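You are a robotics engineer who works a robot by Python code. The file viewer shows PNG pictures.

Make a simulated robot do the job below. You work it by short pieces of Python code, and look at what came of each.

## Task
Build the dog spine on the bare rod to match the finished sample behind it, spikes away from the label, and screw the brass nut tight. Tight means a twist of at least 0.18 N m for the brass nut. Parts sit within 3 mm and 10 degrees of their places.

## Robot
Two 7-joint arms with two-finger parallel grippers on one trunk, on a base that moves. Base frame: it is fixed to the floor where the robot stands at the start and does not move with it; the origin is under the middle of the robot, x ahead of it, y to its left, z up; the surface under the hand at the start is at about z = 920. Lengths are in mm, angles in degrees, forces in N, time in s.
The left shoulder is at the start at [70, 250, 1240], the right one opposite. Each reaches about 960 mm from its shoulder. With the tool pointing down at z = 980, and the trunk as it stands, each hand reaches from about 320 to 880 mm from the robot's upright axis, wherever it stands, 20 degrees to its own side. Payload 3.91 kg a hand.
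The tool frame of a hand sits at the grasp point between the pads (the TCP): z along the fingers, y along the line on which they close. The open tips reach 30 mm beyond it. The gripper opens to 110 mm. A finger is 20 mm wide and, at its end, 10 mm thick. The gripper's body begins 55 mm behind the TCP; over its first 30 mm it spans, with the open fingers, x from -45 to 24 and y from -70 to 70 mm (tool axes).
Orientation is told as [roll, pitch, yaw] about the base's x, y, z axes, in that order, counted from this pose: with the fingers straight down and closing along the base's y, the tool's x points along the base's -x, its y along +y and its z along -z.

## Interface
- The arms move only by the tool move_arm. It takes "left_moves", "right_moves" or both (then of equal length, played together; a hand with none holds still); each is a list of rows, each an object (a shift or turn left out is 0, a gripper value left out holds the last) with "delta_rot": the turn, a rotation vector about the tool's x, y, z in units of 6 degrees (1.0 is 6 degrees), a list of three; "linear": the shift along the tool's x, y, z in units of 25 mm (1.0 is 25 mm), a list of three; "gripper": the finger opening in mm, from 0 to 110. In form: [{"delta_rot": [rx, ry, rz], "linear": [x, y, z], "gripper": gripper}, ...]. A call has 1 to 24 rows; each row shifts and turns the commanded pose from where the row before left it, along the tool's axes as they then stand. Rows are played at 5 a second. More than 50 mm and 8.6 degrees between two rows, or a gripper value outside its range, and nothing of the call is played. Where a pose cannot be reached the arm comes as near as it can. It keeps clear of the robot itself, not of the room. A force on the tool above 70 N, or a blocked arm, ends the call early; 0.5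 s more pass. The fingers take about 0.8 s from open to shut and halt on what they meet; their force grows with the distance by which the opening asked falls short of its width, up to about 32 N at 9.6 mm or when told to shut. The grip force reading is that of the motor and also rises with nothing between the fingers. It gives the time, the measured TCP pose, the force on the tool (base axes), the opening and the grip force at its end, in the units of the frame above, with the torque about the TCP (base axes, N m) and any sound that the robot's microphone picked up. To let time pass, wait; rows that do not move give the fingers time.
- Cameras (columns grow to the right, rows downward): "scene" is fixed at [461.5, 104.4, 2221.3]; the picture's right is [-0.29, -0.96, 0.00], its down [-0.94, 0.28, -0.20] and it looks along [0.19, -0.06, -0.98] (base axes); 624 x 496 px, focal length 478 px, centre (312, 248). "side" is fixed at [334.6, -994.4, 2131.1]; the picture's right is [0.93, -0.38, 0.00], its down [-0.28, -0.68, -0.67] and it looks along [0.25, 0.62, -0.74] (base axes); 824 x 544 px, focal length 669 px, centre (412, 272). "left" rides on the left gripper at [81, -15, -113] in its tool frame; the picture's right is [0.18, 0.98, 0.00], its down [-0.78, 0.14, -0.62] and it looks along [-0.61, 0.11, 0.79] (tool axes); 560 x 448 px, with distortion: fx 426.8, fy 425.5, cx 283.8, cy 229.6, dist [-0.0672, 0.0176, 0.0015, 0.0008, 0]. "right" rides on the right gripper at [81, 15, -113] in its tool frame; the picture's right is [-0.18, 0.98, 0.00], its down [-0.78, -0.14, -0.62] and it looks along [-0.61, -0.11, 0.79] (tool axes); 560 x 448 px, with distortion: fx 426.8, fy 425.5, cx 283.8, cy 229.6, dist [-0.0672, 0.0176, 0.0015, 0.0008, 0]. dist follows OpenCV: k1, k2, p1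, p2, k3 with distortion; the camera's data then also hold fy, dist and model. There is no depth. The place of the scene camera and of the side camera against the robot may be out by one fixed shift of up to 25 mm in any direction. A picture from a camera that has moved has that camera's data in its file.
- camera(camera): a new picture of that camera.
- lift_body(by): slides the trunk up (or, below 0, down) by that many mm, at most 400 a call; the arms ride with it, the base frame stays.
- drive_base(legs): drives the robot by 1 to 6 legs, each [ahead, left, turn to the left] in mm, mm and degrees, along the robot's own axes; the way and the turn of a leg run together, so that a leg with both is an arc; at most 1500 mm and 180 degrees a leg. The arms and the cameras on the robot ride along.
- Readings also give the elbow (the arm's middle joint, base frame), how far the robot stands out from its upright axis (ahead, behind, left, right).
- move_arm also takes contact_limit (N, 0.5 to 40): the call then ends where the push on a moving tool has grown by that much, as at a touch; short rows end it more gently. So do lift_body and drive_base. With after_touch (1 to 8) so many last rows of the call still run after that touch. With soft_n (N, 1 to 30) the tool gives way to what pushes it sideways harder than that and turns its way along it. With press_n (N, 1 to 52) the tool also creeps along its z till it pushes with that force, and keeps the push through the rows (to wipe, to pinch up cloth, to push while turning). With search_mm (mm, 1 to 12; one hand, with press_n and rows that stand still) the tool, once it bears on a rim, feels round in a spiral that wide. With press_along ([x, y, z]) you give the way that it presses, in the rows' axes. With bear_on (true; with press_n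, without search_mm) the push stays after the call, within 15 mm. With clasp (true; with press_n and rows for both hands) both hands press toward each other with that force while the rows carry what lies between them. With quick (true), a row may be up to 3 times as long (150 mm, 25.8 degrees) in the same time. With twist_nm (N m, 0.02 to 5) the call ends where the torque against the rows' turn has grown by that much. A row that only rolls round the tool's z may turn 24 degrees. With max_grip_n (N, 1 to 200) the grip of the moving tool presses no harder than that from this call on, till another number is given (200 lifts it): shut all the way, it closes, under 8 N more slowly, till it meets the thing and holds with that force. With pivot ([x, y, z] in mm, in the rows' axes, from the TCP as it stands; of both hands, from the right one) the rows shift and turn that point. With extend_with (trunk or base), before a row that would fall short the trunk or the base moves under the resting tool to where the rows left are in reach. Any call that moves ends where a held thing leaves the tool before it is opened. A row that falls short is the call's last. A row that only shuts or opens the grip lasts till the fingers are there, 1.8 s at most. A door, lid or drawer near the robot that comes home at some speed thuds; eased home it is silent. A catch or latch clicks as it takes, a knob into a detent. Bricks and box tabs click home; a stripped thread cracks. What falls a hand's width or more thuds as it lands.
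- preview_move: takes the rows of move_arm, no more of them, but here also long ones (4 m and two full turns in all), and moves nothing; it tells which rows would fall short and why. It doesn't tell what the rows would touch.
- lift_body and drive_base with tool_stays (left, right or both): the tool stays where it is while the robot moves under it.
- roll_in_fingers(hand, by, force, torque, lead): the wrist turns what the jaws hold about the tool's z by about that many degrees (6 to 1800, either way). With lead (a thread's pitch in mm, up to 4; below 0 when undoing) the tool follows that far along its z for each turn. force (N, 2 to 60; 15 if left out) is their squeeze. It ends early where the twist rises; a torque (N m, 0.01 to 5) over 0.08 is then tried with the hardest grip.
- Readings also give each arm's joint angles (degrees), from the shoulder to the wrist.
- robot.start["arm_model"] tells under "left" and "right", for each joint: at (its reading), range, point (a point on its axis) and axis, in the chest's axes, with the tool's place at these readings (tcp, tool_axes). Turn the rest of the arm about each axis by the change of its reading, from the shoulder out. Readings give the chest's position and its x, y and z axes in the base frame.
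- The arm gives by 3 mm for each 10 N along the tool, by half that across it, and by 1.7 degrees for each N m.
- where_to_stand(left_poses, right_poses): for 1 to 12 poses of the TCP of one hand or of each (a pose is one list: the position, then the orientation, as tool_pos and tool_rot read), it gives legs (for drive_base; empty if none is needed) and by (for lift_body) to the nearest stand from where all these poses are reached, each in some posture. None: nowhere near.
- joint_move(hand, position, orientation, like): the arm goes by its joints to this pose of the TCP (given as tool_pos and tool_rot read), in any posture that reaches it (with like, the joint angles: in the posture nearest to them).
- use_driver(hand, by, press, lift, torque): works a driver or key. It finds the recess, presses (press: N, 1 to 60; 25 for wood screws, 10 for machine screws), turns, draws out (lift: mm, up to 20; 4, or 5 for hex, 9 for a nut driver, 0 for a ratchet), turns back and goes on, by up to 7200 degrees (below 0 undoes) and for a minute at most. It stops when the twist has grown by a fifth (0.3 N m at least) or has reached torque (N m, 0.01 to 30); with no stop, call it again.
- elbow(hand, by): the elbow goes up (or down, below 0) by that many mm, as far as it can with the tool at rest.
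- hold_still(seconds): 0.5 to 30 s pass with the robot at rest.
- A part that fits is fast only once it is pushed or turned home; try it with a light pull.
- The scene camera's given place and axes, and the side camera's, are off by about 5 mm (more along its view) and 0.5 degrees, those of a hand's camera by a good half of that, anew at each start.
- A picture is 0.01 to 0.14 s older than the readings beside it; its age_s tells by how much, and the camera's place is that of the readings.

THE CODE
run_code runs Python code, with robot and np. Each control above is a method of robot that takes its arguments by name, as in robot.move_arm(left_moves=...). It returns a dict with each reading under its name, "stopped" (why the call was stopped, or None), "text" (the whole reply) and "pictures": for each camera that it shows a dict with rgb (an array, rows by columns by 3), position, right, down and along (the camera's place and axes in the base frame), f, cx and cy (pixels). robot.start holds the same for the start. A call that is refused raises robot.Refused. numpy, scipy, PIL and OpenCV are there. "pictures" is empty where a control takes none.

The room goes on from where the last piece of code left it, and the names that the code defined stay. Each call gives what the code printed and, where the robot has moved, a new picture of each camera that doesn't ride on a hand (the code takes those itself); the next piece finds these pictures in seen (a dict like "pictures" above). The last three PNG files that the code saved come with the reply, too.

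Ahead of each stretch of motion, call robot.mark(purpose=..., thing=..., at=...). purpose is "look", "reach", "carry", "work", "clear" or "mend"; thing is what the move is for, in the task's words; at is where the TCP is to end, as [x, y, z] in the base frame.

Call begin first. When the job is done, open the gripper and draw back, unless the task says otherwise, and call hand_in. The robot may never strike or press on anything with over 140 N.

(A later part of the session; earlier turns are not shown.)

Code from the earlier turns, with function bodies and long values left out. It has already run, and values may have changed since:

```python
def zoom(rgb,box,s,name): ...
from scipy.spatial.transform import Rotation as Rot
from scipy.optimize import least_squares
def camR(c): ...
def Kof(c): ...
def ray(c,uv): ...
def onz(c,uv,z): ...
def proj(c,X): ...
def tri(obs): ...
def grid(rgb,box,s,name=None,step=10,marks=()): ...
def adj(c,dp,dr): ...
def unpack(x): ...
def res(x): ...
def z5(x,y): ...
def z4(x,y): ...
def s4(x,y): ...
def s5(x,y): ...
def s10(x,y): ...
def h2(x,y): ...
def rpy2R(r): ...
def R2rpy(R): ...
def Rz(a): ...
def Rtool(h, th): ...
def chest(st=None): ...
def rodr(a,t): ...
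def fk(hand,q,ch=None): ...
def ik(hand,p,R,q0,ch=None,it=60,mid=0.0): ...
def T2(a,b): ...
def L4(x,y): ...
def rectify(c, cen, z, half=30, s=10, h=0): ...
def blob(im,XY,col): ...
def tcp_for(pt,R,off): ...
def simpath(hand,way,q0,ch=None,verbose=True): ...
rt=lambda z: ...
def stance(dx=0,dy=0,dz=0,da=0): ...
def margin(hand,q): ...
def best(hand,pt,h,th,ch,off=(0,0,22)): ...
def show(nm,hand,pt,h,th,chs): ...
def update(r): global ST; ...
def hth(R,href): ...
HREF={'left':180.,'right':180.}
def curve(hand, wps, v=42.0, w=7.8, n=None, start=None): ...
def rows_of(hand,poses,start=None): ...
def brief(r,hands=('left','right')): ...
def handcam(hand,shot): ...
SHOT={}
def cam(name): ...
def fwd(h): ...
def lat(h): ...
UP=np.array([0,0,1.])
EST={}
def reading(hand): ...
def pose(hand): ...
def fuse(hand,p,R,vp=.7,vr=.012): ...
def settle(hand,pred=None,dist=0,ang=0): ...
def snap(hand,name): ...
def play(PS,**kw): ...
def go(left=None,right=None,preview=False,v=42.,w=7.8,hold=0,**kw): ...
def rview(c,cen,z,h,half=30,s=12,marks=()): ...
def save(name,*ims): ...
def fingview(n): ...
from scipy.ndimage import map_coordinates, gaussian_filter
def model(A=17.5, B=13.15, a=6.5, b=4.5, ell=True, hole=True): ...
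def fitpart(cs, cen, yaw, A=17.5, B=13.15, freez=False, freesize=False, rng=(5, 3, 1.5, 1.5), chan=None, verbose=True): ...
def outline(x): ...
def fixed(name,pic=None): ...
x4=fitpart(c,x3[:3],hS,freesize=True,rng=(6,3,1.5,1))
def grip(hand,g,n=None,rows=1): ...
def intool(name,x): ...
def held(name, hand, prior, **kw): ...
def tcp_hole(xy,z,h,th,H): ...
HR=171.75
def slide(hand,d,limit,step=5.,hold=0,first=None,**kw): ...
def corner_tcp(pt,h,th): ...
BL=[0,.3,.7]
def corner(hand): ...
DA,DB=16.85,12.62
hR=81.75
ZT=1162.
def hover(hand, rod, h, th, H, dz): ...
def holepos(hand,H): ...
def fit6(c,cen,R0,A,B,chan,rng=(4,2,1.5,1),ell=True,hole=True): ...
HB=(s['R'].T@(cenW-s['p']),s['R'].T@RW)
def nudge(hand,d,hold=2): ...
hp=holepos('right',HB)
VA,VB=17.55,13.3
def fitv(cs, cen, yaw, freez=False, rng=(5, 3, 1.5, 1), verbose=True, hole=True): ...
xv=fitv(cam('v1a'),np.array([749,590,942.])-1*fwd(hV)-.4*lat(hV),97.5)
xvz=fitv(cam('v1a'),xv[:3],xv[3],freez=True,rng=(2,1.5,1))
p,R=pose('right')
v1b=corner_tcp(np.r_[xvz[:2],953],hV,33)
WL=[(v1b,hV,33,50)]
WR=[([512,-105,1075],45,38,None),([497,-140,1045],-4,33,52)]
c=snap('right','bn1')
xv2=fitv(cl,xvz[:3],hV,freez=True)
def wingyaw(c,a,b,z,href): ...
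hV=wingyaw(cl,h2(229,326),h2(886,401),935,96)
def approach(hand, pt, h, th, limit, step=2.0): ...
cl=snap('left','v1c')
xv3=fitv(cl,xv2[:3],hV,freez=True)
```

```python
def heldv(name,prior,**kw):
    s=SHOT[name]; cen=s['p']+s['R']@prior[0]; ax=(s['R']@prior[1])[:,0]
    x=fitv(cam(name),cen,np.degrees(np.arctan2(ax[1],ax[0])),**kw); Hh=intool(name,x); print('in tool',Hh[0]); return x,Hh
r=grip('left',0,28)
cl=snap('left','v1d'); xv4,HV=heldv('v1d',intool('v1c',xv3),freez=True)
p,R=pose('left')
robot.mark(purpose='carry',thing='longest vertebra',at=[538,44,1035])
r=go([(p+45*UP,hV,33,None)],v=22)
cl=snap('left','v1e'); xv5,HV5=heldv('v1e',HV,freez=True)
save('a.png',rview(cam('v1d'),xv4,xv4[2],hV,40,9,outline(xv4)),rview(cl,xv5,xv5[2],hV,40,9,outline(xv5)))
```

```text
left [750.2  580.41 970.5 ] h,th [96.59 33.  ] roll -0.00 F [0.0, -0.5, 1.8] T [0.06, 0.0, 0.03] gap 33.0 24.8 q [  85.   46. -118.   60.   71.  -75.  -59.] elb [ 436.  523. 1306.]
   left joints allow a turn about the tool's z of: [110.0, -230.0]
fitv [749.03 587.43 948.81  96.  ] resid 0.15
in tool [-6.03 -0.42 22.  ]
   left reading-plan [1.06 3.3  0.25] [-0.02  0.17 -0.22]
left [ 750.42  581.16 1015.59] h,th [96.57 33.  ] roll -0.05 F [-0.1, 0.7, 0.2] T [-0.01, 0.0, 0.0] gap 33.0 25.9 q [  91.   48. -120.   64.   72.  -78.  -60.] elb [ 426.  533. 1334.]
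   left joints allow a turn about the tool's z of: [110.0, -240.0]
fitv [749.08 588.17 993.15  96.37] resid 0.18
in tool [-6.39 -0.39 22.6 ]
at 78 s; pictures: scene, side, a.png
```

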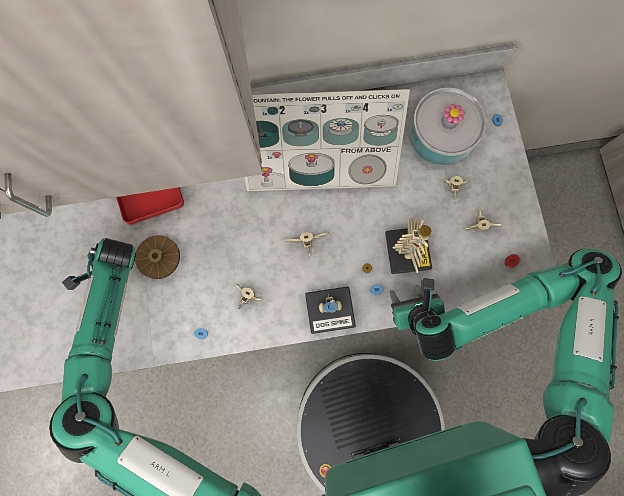

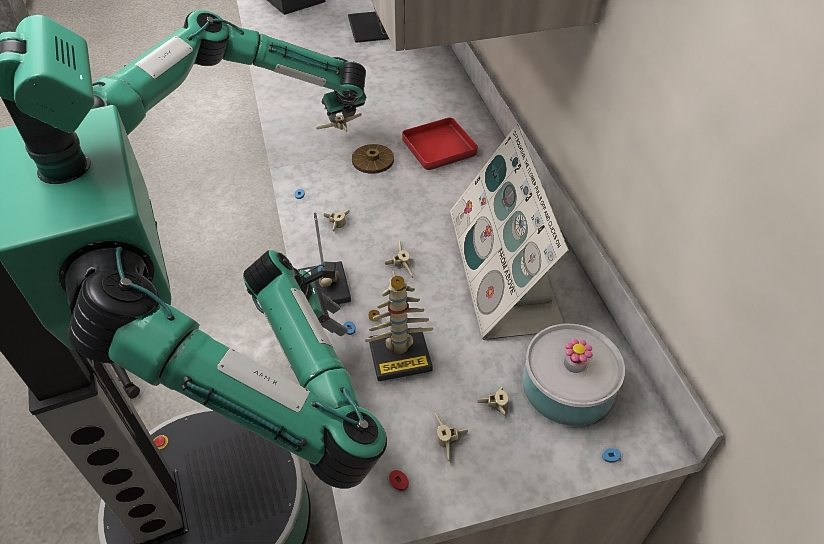

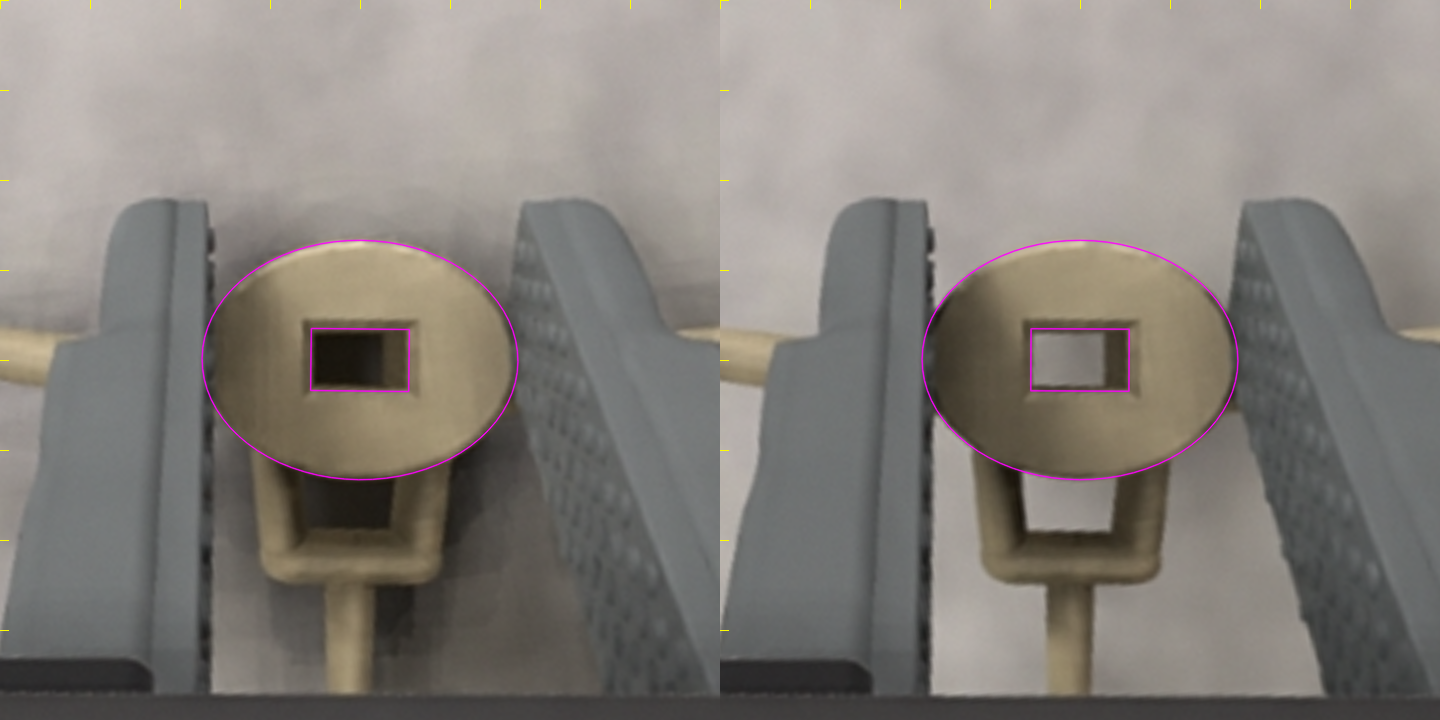

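```python
HV=(HV5[0],Rtool(0,33).T@Rz(-.2)); RL=np.array([530.7,45.4])
hov=tcp_hole(RL,ZT+28+9,HR,33,HV); print(hov)
WL=[([685,400,1120],122,33,None),([568,170,1221],160,33,None),(hov,HR,33,None)]
go(WL,preview=True)
r=go(WL,hold=2)
cl=snap('left','v1f'); xv6,HV6=heldv('v1f',HV,freez=True,rng=(2,1.5,1))
hp=holepos('left',HV); print(hp)
save('a.png',rview(cl,hp,hp[2],HR,10,36,[hp]+outline(xv6)[1:]),rview(cl,hp,hp[2],HR,40,9,[hp]))
```

```text
[ 537.63   44.78 1221.43]
rows 17
every row is in reach
   left reading-plan [ 0.47 -1.08  0.27] [-0.17  0.02 -0.04]
left [ 537.85   44.28 1221.55] h,th [171.72  33.  ] roll -0.11 F [-0.2, 0.5, -0.7] T [0.01, 0.01, -0.04] gap 33.0 24.6 q [ 110.   20. -110.   97.  137.  -91.   60.] elb [ 506.  364. 1469.]
   left joints allow a turn about the tool's z of: [250.0, -130.0]
fitv [ 531.5    44.64 1199.31  172.52] resid 0.16
in tool [-6.59 -0.37 22.45]
[ 531.25   44.66 1199.3 ]
at 83 s; pictures: scene, side, a.png
```

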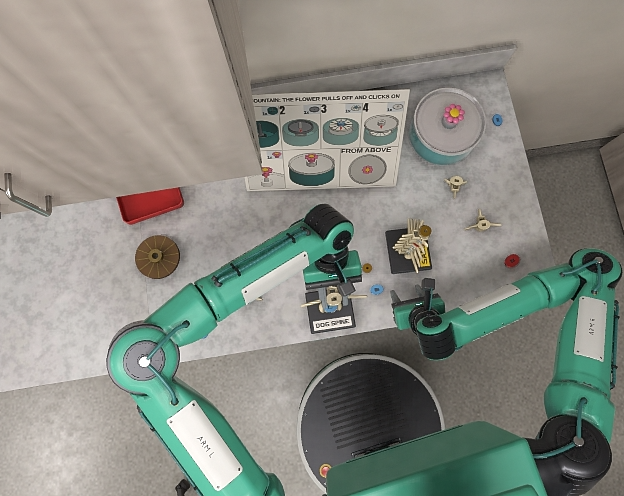

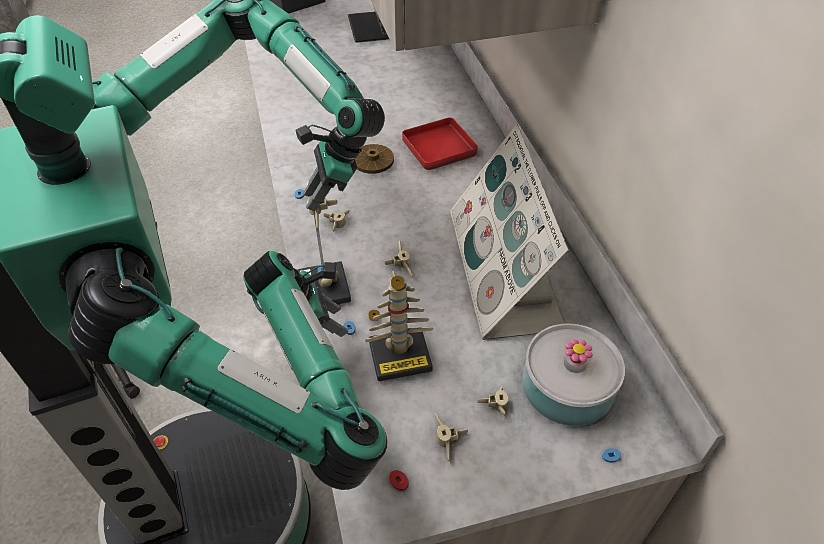

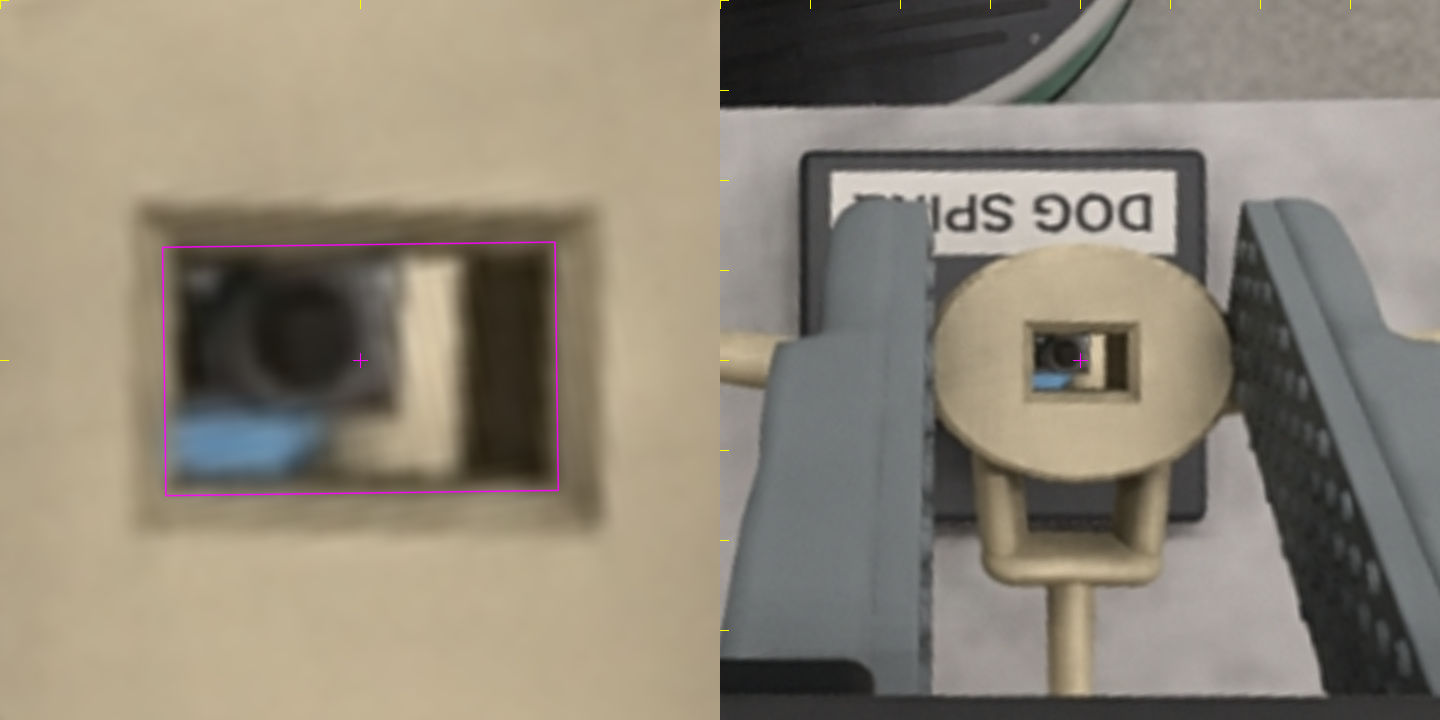

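```python
def unrect(c,cen,h,half,s,px,z):
    n=int(2*half*s); X=np.array(cen,float)+((n-1)/2-px[1])/s*fwd(h)+((n-1)/2-px[0])/s*lat(h)
    o=c['position']; return o+(X-o)*(z-o[2])/(X[2]-o[2])
def fl(X,cen,h): d=X-cen; return np.array([d@fwd(h),d@lat(h)])
U=lambda px,z: fl(unrect(cl,hp,HR,10,36,px,z),hp,HR)
print('cam',fl(cl['position'],hp,HR),cl['position'][2]-hp[2])
print('top centre',U((368.5,366.5),hp[2]),'bottom centre/right edge',U((462,365.5),hp[2]-27),U((462,255),hp[2]-27),U((462,476),hp[2]-27))
print('tip',U((305,335),1162),'step corner',U((398,412),1144.5))
```

```text
cam [-0.52 15.64] 158.57737141483744
top centre [-0.19 -0.25] bottom centre/right edge [-0.11 -6.  ] [ 3.49 -6.  ] [-3.7 -6. ]
tip [ 0.96 -1.81] step corner [-1.78 -6.84]
at 83 s; pictures: none, as the robot has not moved
```

```python
r=slide('left',[0,0,-23],4,step=3,hold=2,first=1.2*fwd(HR)-1.5*lat(HR))
cl=snap('left','v1g'); hp=holepos('left',HV); print(hp)
save('a.png',rview(cl,hp,hp[2],HR,10,36,[hp]))
```

```text
STOPPED: stopped in row 6 (left hand): the force on the tool changed by as much as was asked; the commanded pose now lies on the row's line, as far along as the tool got
left [ 537.22   45.74 1210.2 ] h,th [171.72  33.  ] roll -0.11 F [0.4, -0.3, -0.3] T [-0.01, 0.02, -0.02] gap 33.0 24.1 q [ 110.   20. -110.   98.  136.  -90.   60.] elb [ 510.  370. 1461.]
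   left joints allow a turn about the tool's z of: [250.0, -130.0] | stopped in row 6 (left hand): the force on the tool changed by as much as was asked; the commanded pose now lies on the row's line, as far along as the tool got
[ 530.03   47.09 1187.95]
at 85 s; pictures: scene, side, a.png
```

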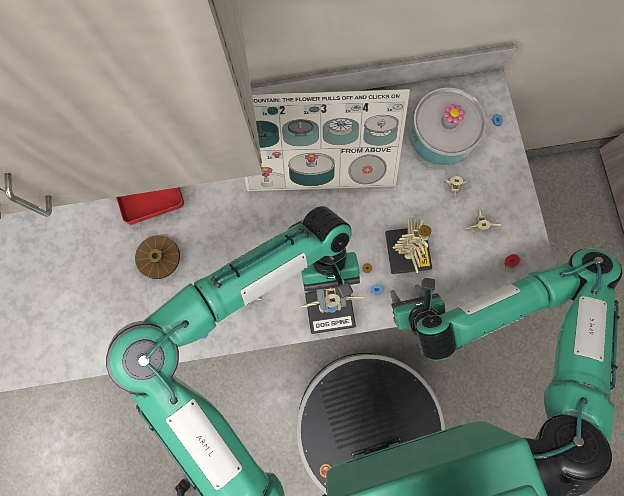

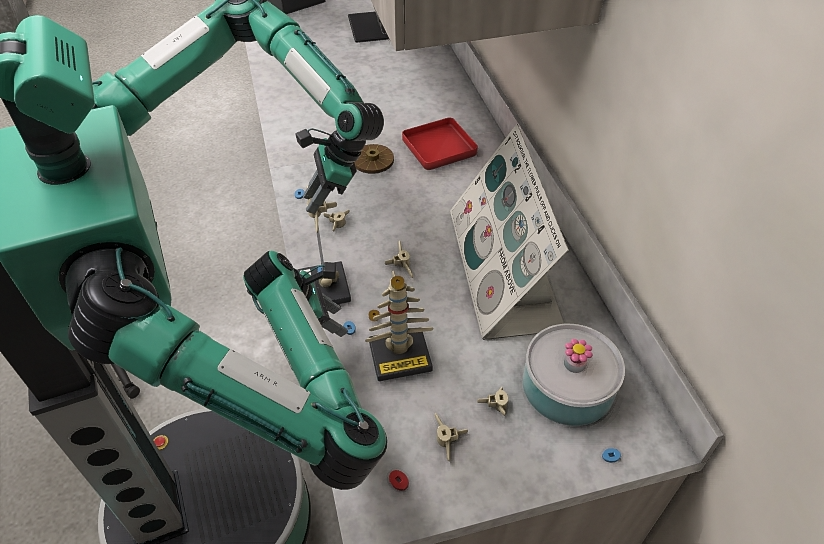

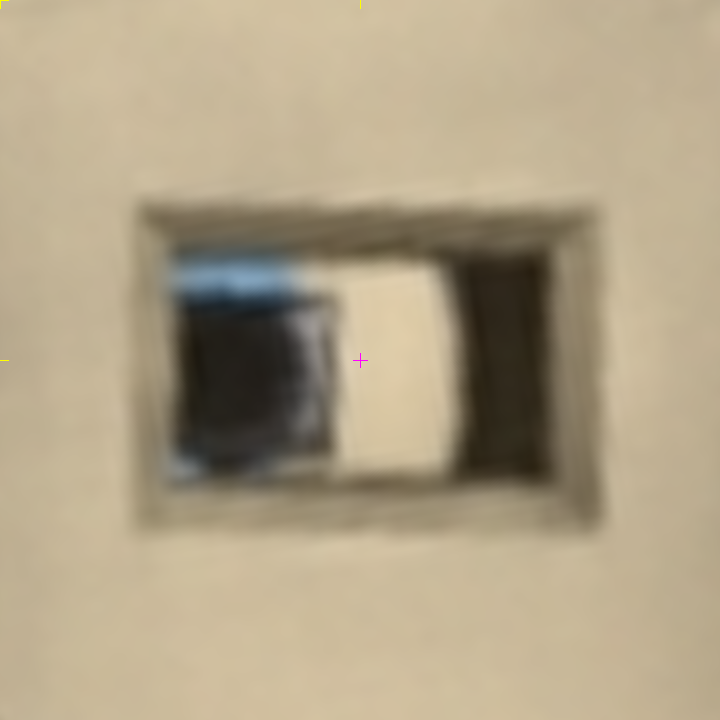

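```python
r=nudge('left',-.35*fwd(HR)+1.7*lat(HR))
cl=snap('left','v1h'); hp=holepos('left',HV); print(hp)
save('a.png',rview(cl,hp,hp[2],HR,10,36,[hp]))
```

```text
left reading-plan [ 1.12  0.62 -0.08] [-0.06  0.01 -0.11]
left [ 537.39   44.95 1210.36] h,th [171.68  33.  ] roll -0.13 F [-0.3, 0.1, -0.4] T [0.05, 0.02, -0.01] gap 33.0 24.5 q [ 110.   20. -110.   98.  136.  -90.   60.] elb [ 506.  365. 1461.]
   left joints allow a turn about the tool's z of: [250.0, -130.0]
[ 530.67   45.4  1188.02]
at 86 s; pictures: scene, side, a.png
```

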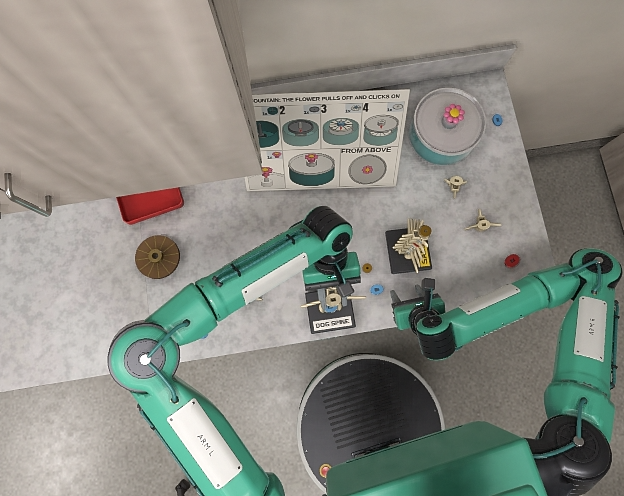

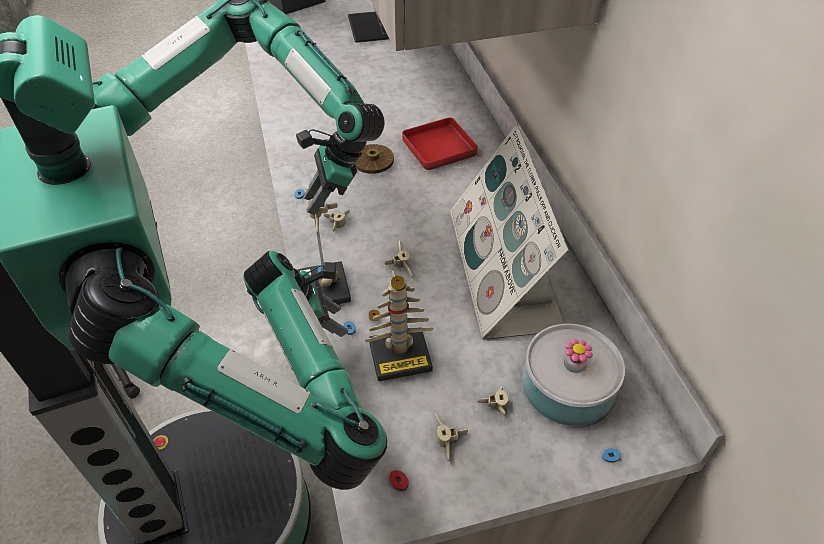

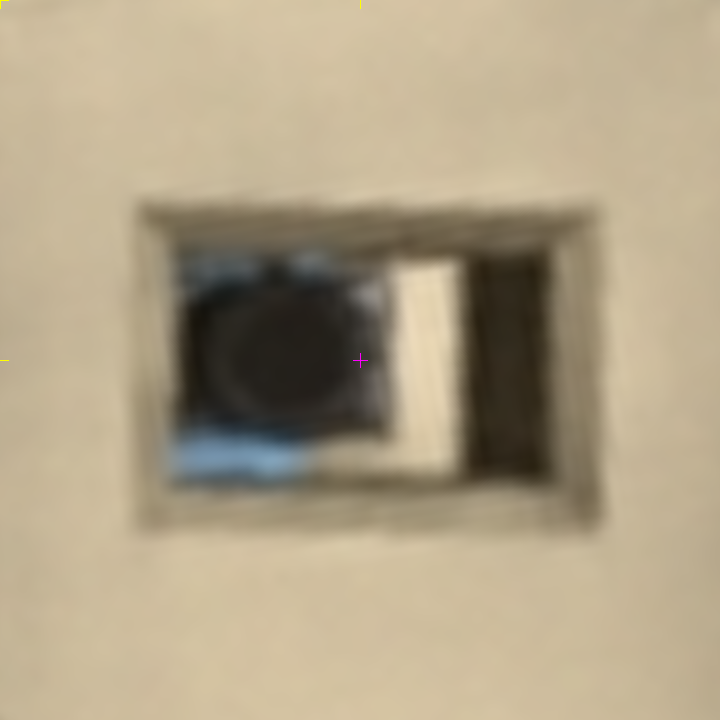

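```python
r=slide('left',[0,0,-44],6,step=2.5,hold=3,first=.25*fwd(HR))
cl=snap('left','v1i'); hp=holepos('left',HV); print(hp)
save('a.png',rview(cl,hp,hp[2],HR,10,36,[hp]),rview(cl,hp,hp[2],HR,40,9,[hp]))
```

```text
left reading-plan [-1.07 -0.17 -1.15] [-0.15 -0.18  0.09]
left [ 537.14   44.83 1166.2 ] h,th [171.7   32.94] roll -0.17 F [3.9, -1.2, 0.2] T [-0.01, -0.1, 0.01] gap 33.0 24.6 q [ 106.   20. -112.   98.  132.  -87.   60.] elb [ 517.  369. 1438.]
   left joints allow a turn about the tool's z of: [240.0, -140.0]
[ 530.21   45.39 1143.85]
at 90 s; pictures: scene, side, a.png
```

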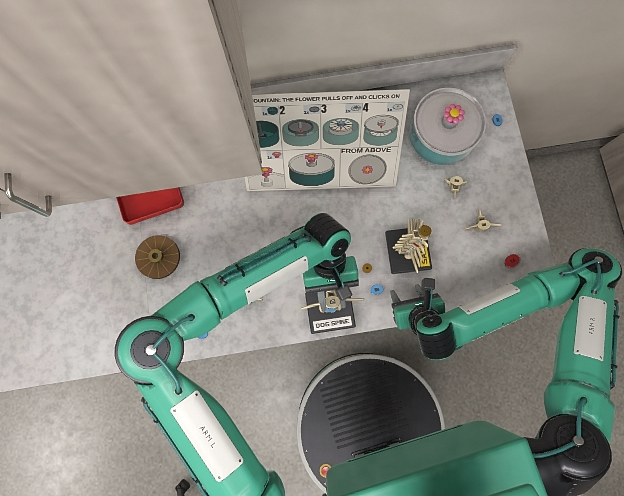

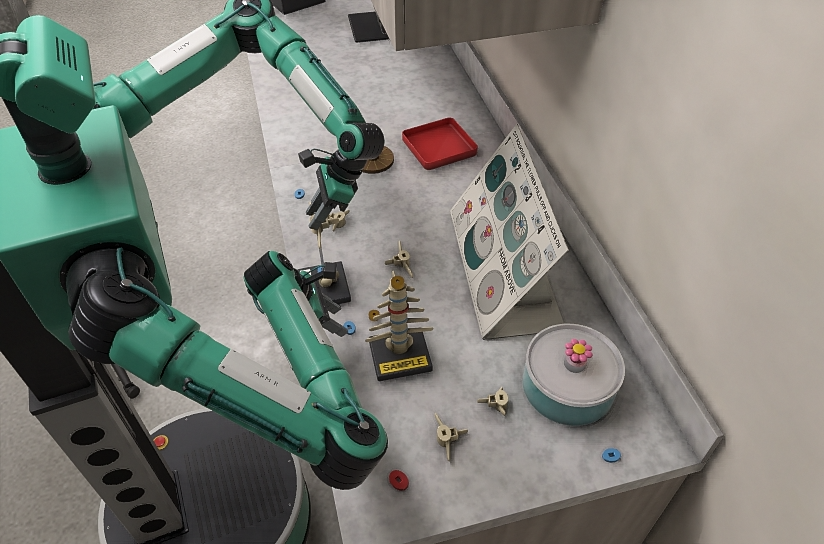

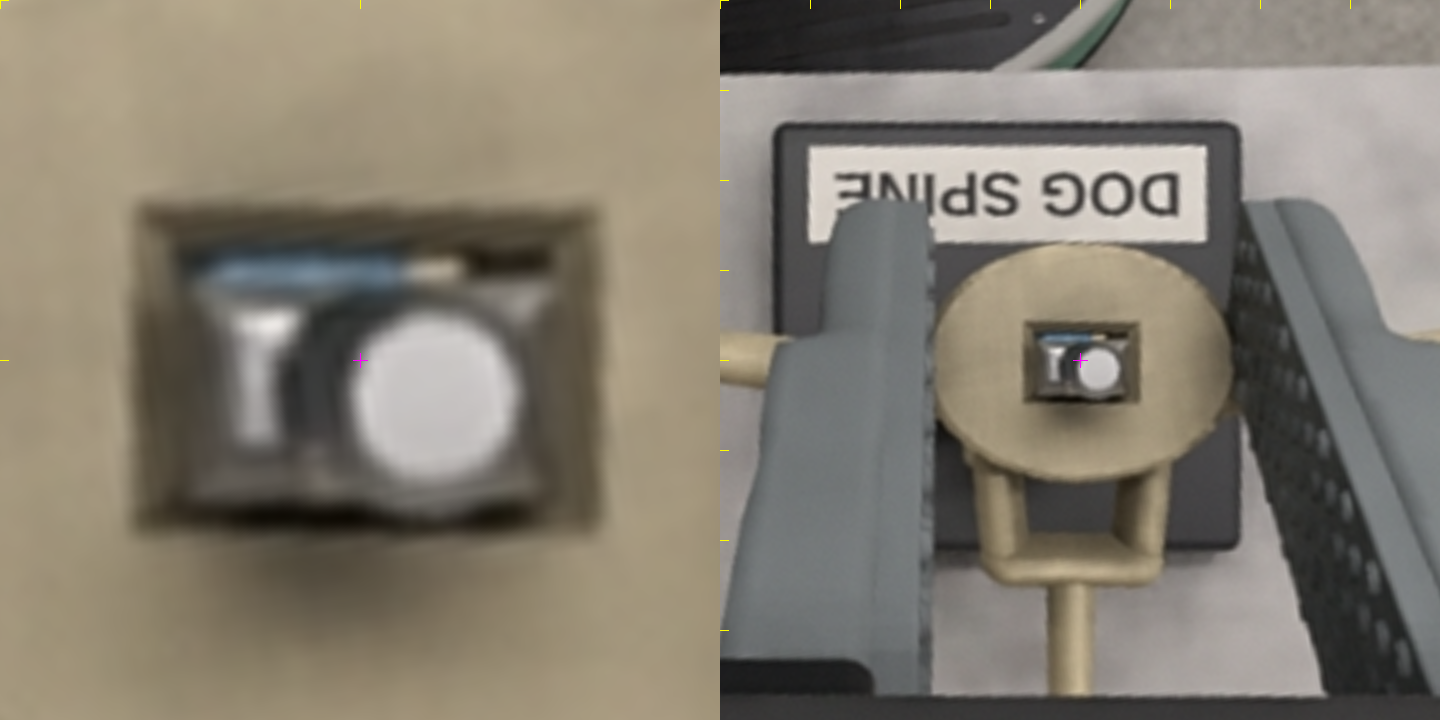

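```python
r=slide('left',[0,0,-130],9,step=6,hold=2,first=[1.3,-.3,0])
cl=snap('left','v1j'); hp=holepos('left',HV); print(hp)
zoom(cl['rgb'],(0,0,560,320),2,'left.png')
Dc=fixed('side',robot.camera(camera='side')['pictures']['side']); grid(Dc['rgb'],(280,180,400,310),7,'a.png',20)
```

```text
left reading-plan [-2.33  0.26 -0.28] [-0.09 -0.02  0.06]
left [ 537.57   44.64 1036.18] h,th [171.73  32.92] roll -0.20 F [2.6, 0.4, 3.0] T [0.04, -0.04, 0.03] gap 33.0 24.7 q [  95.   16. -118.   94.  124.  -78.   57.] elb [ 536.  344. 1365.]
   left joints allow a turn about the tool's z of: [240.0, -130.0]
[ 530.48   44.55 1013.58]
at 96 s; pictures: scene, side, left.png, a.png
```

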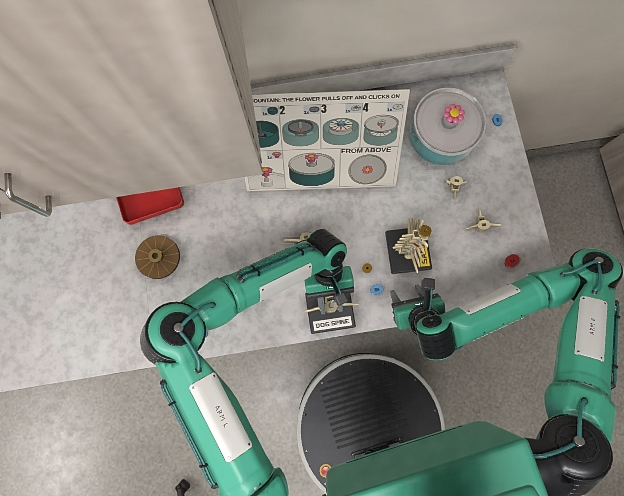

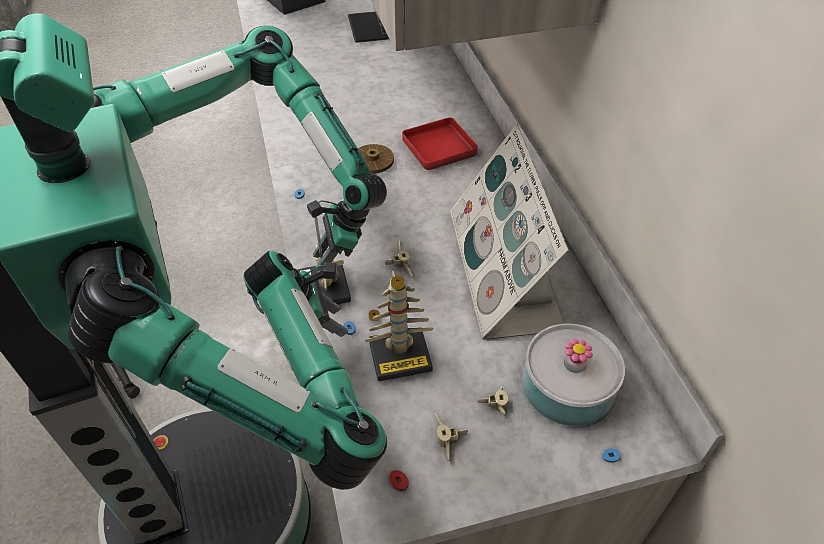

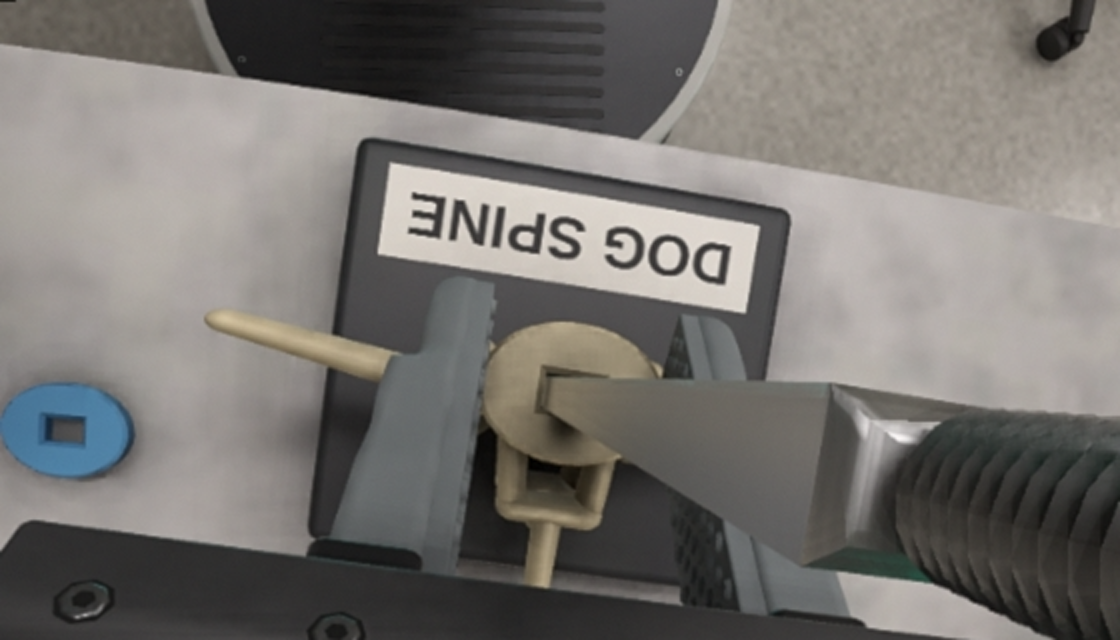

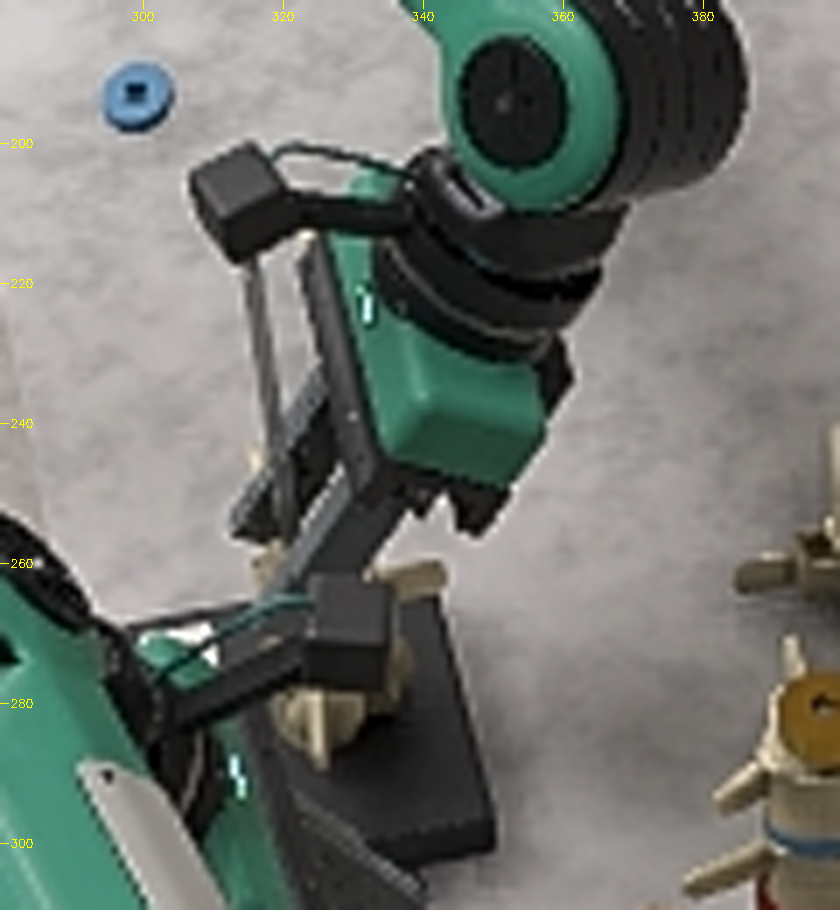

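```python
def release(hand,thing,g,back=55,up=50):
    p,R=pose(hand); h,th=hth(R,HREF[hand]); q=p-back*fwd(h)+up*UP
    robot.mark(purpose='clear',thing=thing,at=q.tolist())
    grip(hand,g); return go(**{hand:[(q,h,th,None)]},v=30)
r=release('left','longest vertebra',52)
for n in ('sac4','startleft'): print(fitpart(cam(n),[565.5,394.5,926],155.4,A=DA,B=DB,rng=(8,4,2,1),chan=BL,verbose=False)[:4])
hB=155.4; b=corner_tcp([566,394.5,945],hB,33)
robot.mark(purpose='reach',thing='blue disc',at=b.tolist())
WL=[([595,200,1070],165,33,None),(b+40*UP-10*fwd(hB),hB,33,None),(b,hB,33,None)]
r=go(WL)
cl=snap('left','bl1'); zoom(cl['rgb'],(0,0,560,320),2,'left.png')
xb=fitpart(cl,[566,394.5,926],hB,A=DA,B=DB,freez=True,rng=(8,4,2,1,1),chan=BL)
save('a.png',rview(cl,xb,xb[2],hB,35,10,outline(xb)))
```

```text
left [ 537.39   44.01 1036.02] h,th [171.73  32.92] roll -0.20 F [0.1, 0.3, 0.1] T [-0.01, -0.01, 0.06] gap 51.9 0.0 q [  95.   16. -118.   94.  124.  -78.   57.] elb [ 536.  345. 1363.]
   left joints allow a turn about the tool's z of: [240.0, -130.0]
   left reading-plan [-0.92 -0.1  -1.82] [ 0.45  0.22 -0.  ]
left [ 591.55   36.07 1085.49] h,th [171.73  33.02] roll 0.15 F [0.6, 0.1, 0.0] T [-0.05, -0.02, -0.01] gap 51.9 0.1 q [  99.   14. -116.   85.  129.  -86.   52.] elb [ 535.  326. 1387.]
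   left joints allow a turn about the tool's z of: [230.0, -140.0]
[565.51 393.21 926.   156.99]
[563.25 393.01 926.   155.7 ]
   left reading-plan [-1.83 -0.89 -1.51] [-0.08  0.03  0.05]
left [572.31 390.74 974.85] h,th [155.44  33.  ] roll -0.06 F [-0.3, 0.2, -0.6] T [-0.01, 0.0, 0.01] gap 51.9 0.1 q [  92.   50. -124.   92.   99.  -89.   15.] elb [ 418.  543. 1334.]
   left joints allow a turn about the tool's z of: [180.0, -160.0]
fit [566.65 393.66 927.91 157.41  16.85  12.62   6.51   4.49] median resid 0.10
at 101 s; pictures: scene, side, left.png, a.png
```

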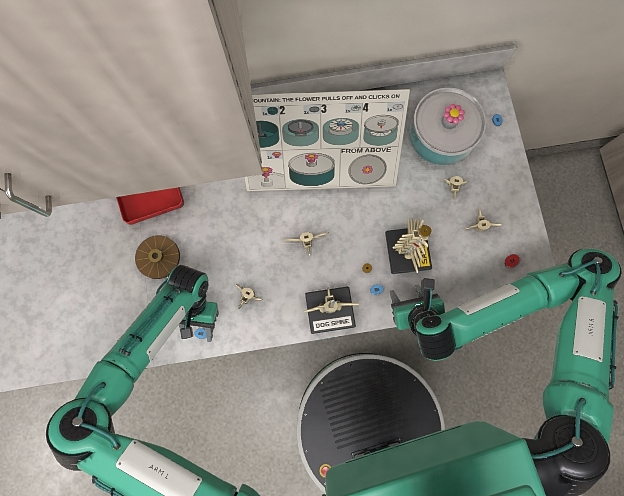

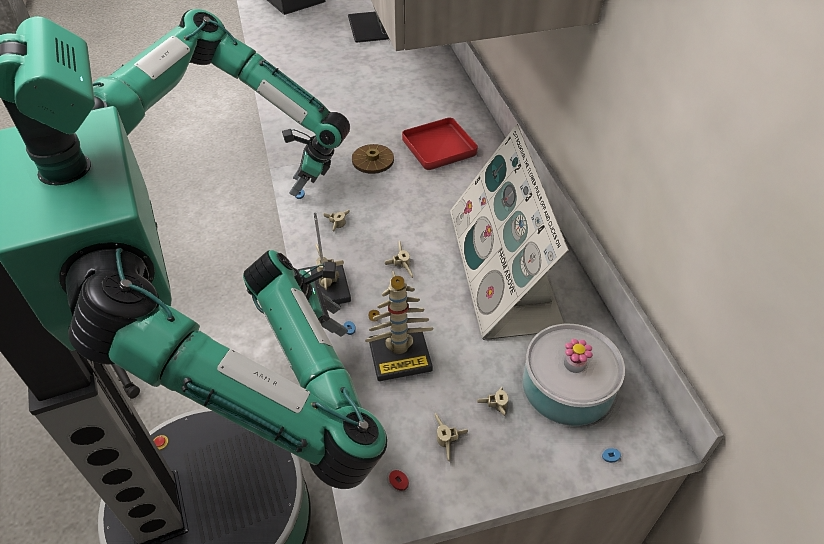

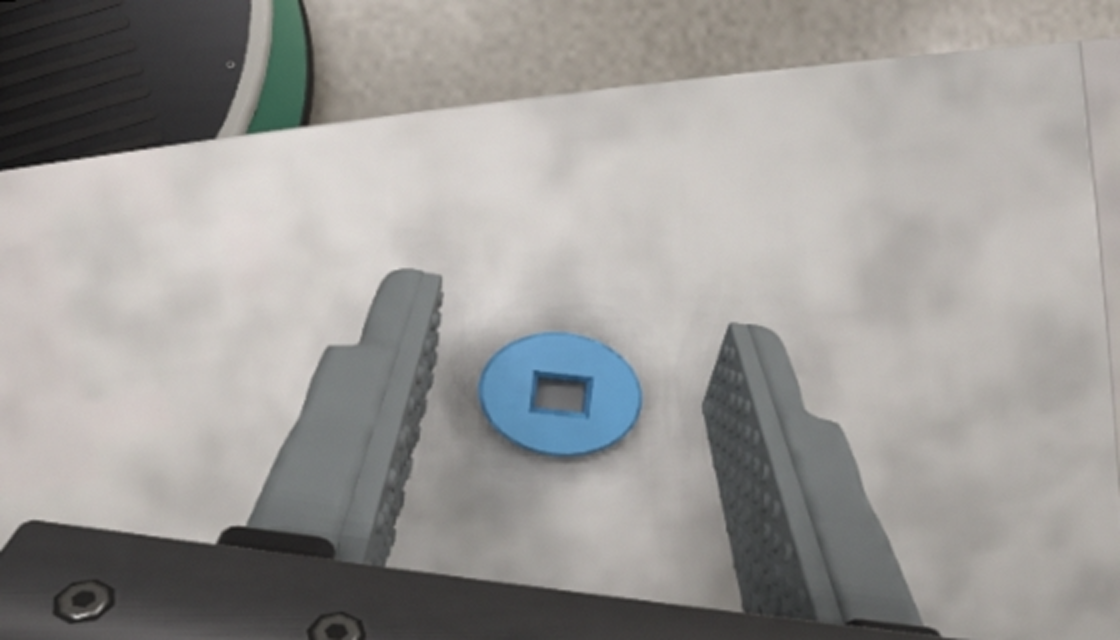

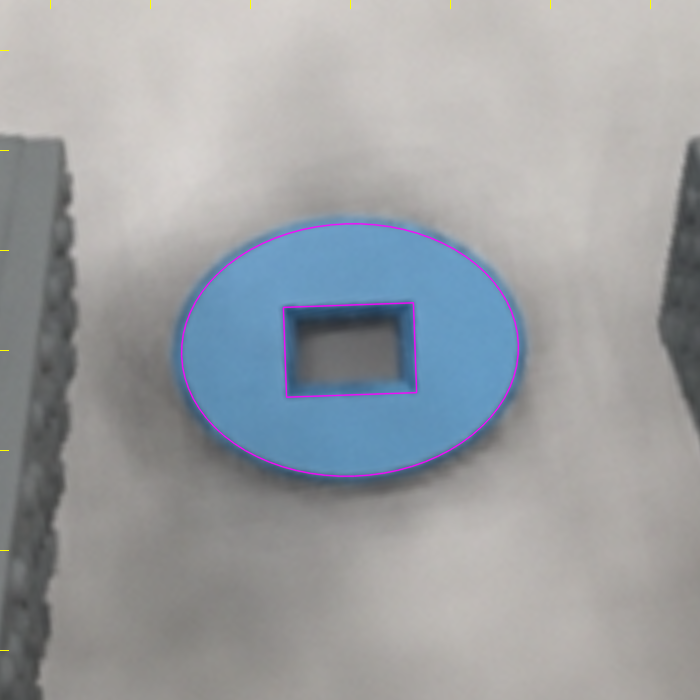

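```python
def heldd(name,prior,A=DA,B=DB,chan=BL,rng=(4,3,1.5,1)):
    x,Hh=held(name,SHOT[name]['hand'],prior,A=A,B=B,freez=True,rng=rng,chan=chan); print('in tool',Hh[0]); return x,Hh
hB=xb[3]
r=approach('left',np.r_[xb[:2],917]-.5*fwd(hB),hB,33,3,step=2.5)
cl=snap('left','bl2'); xb2=fitpart(cl,xb[:3],hB,A=DA,B=DB,freez=True,rng=(5,3,1.5,1),chan=BL); off=xb2[:3]-corner('left'); print('disc-corner',off@fwd(hB),off@lat(hB),off[2])
if -1<off@fwd(hB)<2 and off[2]>4.3:
    r=grip('left',0,28)
    cl=snap('left','bl3'); xb3,HB=heldd('bl3',intool('bl2',xb2))
    robot.mark(purpose='carry',thing='blue disc',at=[538,44,1045])
    p,R=pose('left'); r=go([(p+45*UP,hB,33,None)],v=22)
    cl=snap('left','bl4'); xb4,HB=heldd('bl4',HB)
    s=SHOT['bl4']; fit6(cl,s['p']+s['R']@HB[0],s['R']@HB[1],DA,DB,BL)
    save('a.png',rview(cl,xb4,xb4[2],hB,35,10,outline(xb4)))
```

```text
STOPPED: stopped in row 11 (left hand): the force on the tool changed by as much as was asked; the commanded pose now lies on the row's line, as far along as the tool got
left [574.45 390.41 950.2 ] h,th [157.41  33.  ] roll 0.00 F [-0.4, 0.4, 0.8] T [-0.03, -0.01, 0.02] gap 51.9 0.1 q [  89.   48. -123.   89.   99.  -88.   16.] elb [ 423.  534. 1320.]
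   left joints allow a turn about the tool's z of: [180.0, -160.0] | stopped in row 11 (left hand): the force on the tool changed by as much as was asked; the commanded pose now lies on the row's line, as far along as the tool got
corner [567.11 393.47 919.59]
fit [565.42 392.81 927.74 157.45  16.85  12.62   6.52   4.52] median resid 0.10
disc-corner 1.3690512708442346 0.6882243083970645 7.5125754012126436
left [574.29 389.86 950.83] h,th [157.41  33.  ] roll 0.00 F [-0.7, -0.2, 0.3] T [0.03, 0.01, 0.02] gap 34.3 24.8 q [  89.   48. -123.   90.   99.  -87.   16.] elb [ 420.  540. 1320.]
   left joints allow a turn about the tool's z of: [180.0, -160.0]
fit [565.37 392.87 928.25 157.3   16.85  12.62   6.52   4.51] median resid 0.09
in tool [-4.67 -0.39 23.98]
   left reading-plan [-0.26 -0.83 -0.21] [ 0.15  0.15 -0.06]
left [573.89 389.51 995.86] h,th [157.38  33.08] roll 0.04 F [-0.6, -0.1, 0.4] T [0.01, -0.02, -0.02] gap 34.3 24.8 q [  92.   51. -121.   93.  100.  -92.   17.] elb [ 411.  548. 1337.]
   left joints allow a turn about the tool's z of: [190.0, -160.0]
fit [565.59 392.92 972.45 157.38  16.85  12.62   6.56   4.53] median resid 0.09
in tool [-5.13 -0.3  24.75]
fit6 [-0.   -0.01 -0.01 -0.34  0.1  -0.03] 0.09
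at 106 s; pictures: scene, side, a.png
```

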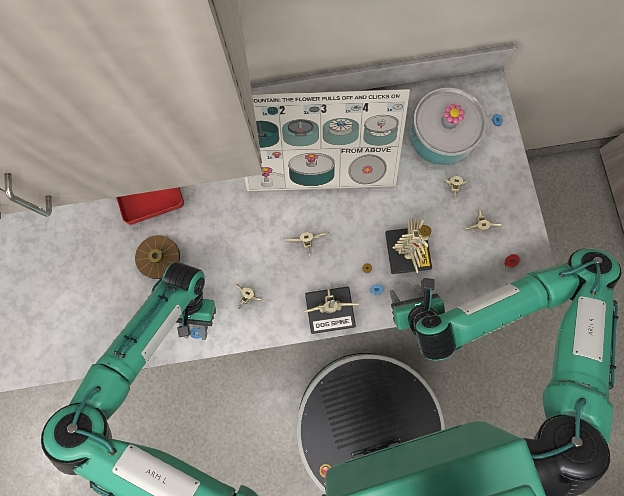

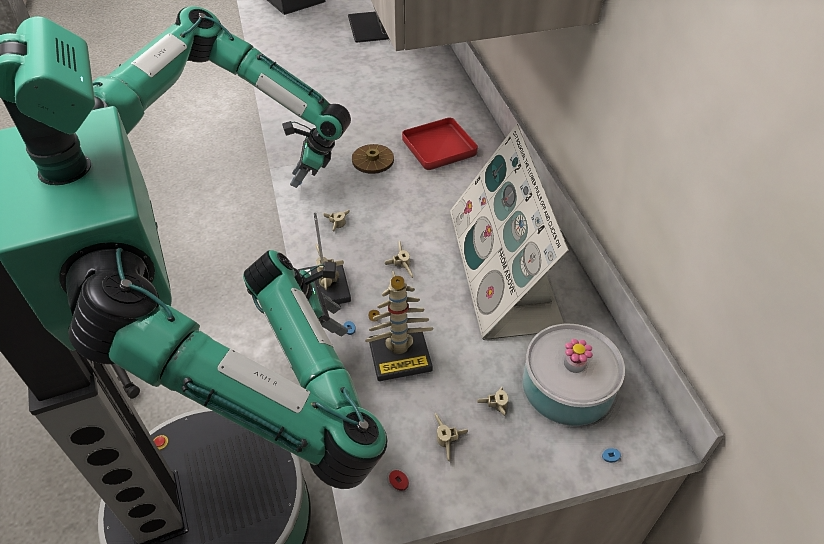

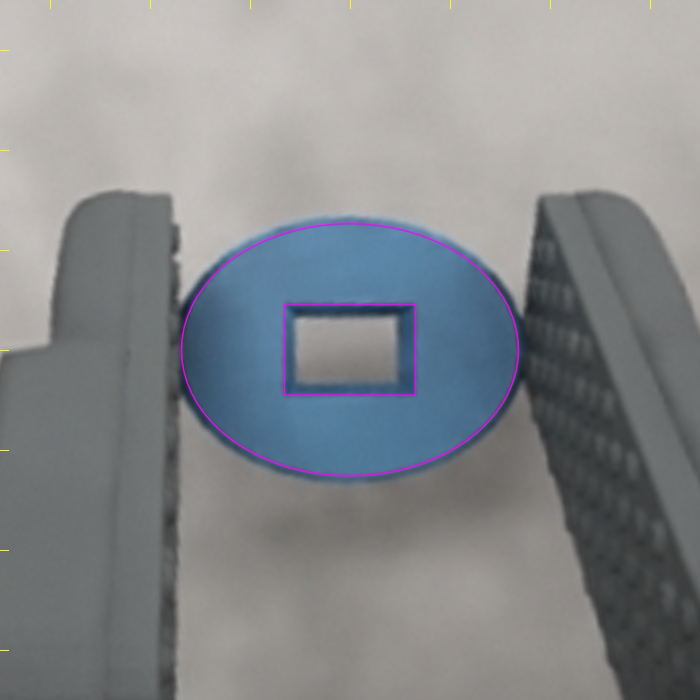

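```python
RL=np.array([530.7,45.2])
hov=tcp_hole(RL,ZT+6+6,HR,33,HB); print(hov)
WL=[([552,200,1180],167,33,None),(hov+16*UP,HR,33,None),(hov,HR,33,None)]
r=go(WL,hold=2)
def look(hand,name,H,h):
    c=snap(hand,name); hp=holepos(hand,H); print('hole',hp,'cam',fl(c['position'],hp,h),c['position'][2]-hp[2])
    save('a.png',rview(c,hp,hp[2],h,10,36,[hp]),rview(c,hp,hp[2],h,40,9,[hp]))
    return lambda px,z: fl(unrect(c,hp,h,10,36,px,z),hp,h)
U=look('left','bl5',HB,HR); heldd('bl5',HB,rng=(2,1.5,1))
```

```text
[ 539.83   44.18 1197.56]
   left reading-plan [-2.43  3.52 -0.26] [ 0.28  0.16 -0.01]
left [ 538.66   45.87 1197.43] h,th [171.74  33.14] roll 0.17 F [0.4, 0.4, 0.8] T [0.0, -0.02, 0.02] gap 34.3 24.6 q [ 106.   21. -107.   98.  133.  -93.   63.] elb [ 513.  373. 1434.]
   left joints allow a turn about the tool's z of: [250.0, -130.0]
hole [ 529.57   47.49 1173.9 ] cam [-3.13 16.51] 159.62093642496916
fit [ 529.66   47.43 1174.4   171.68   16.85   12.62    6.52    4.52] median resid 0.11
in tool [-4.94 -0.35 24.29]
at 110 s; pictures: scene, side, a.png
```

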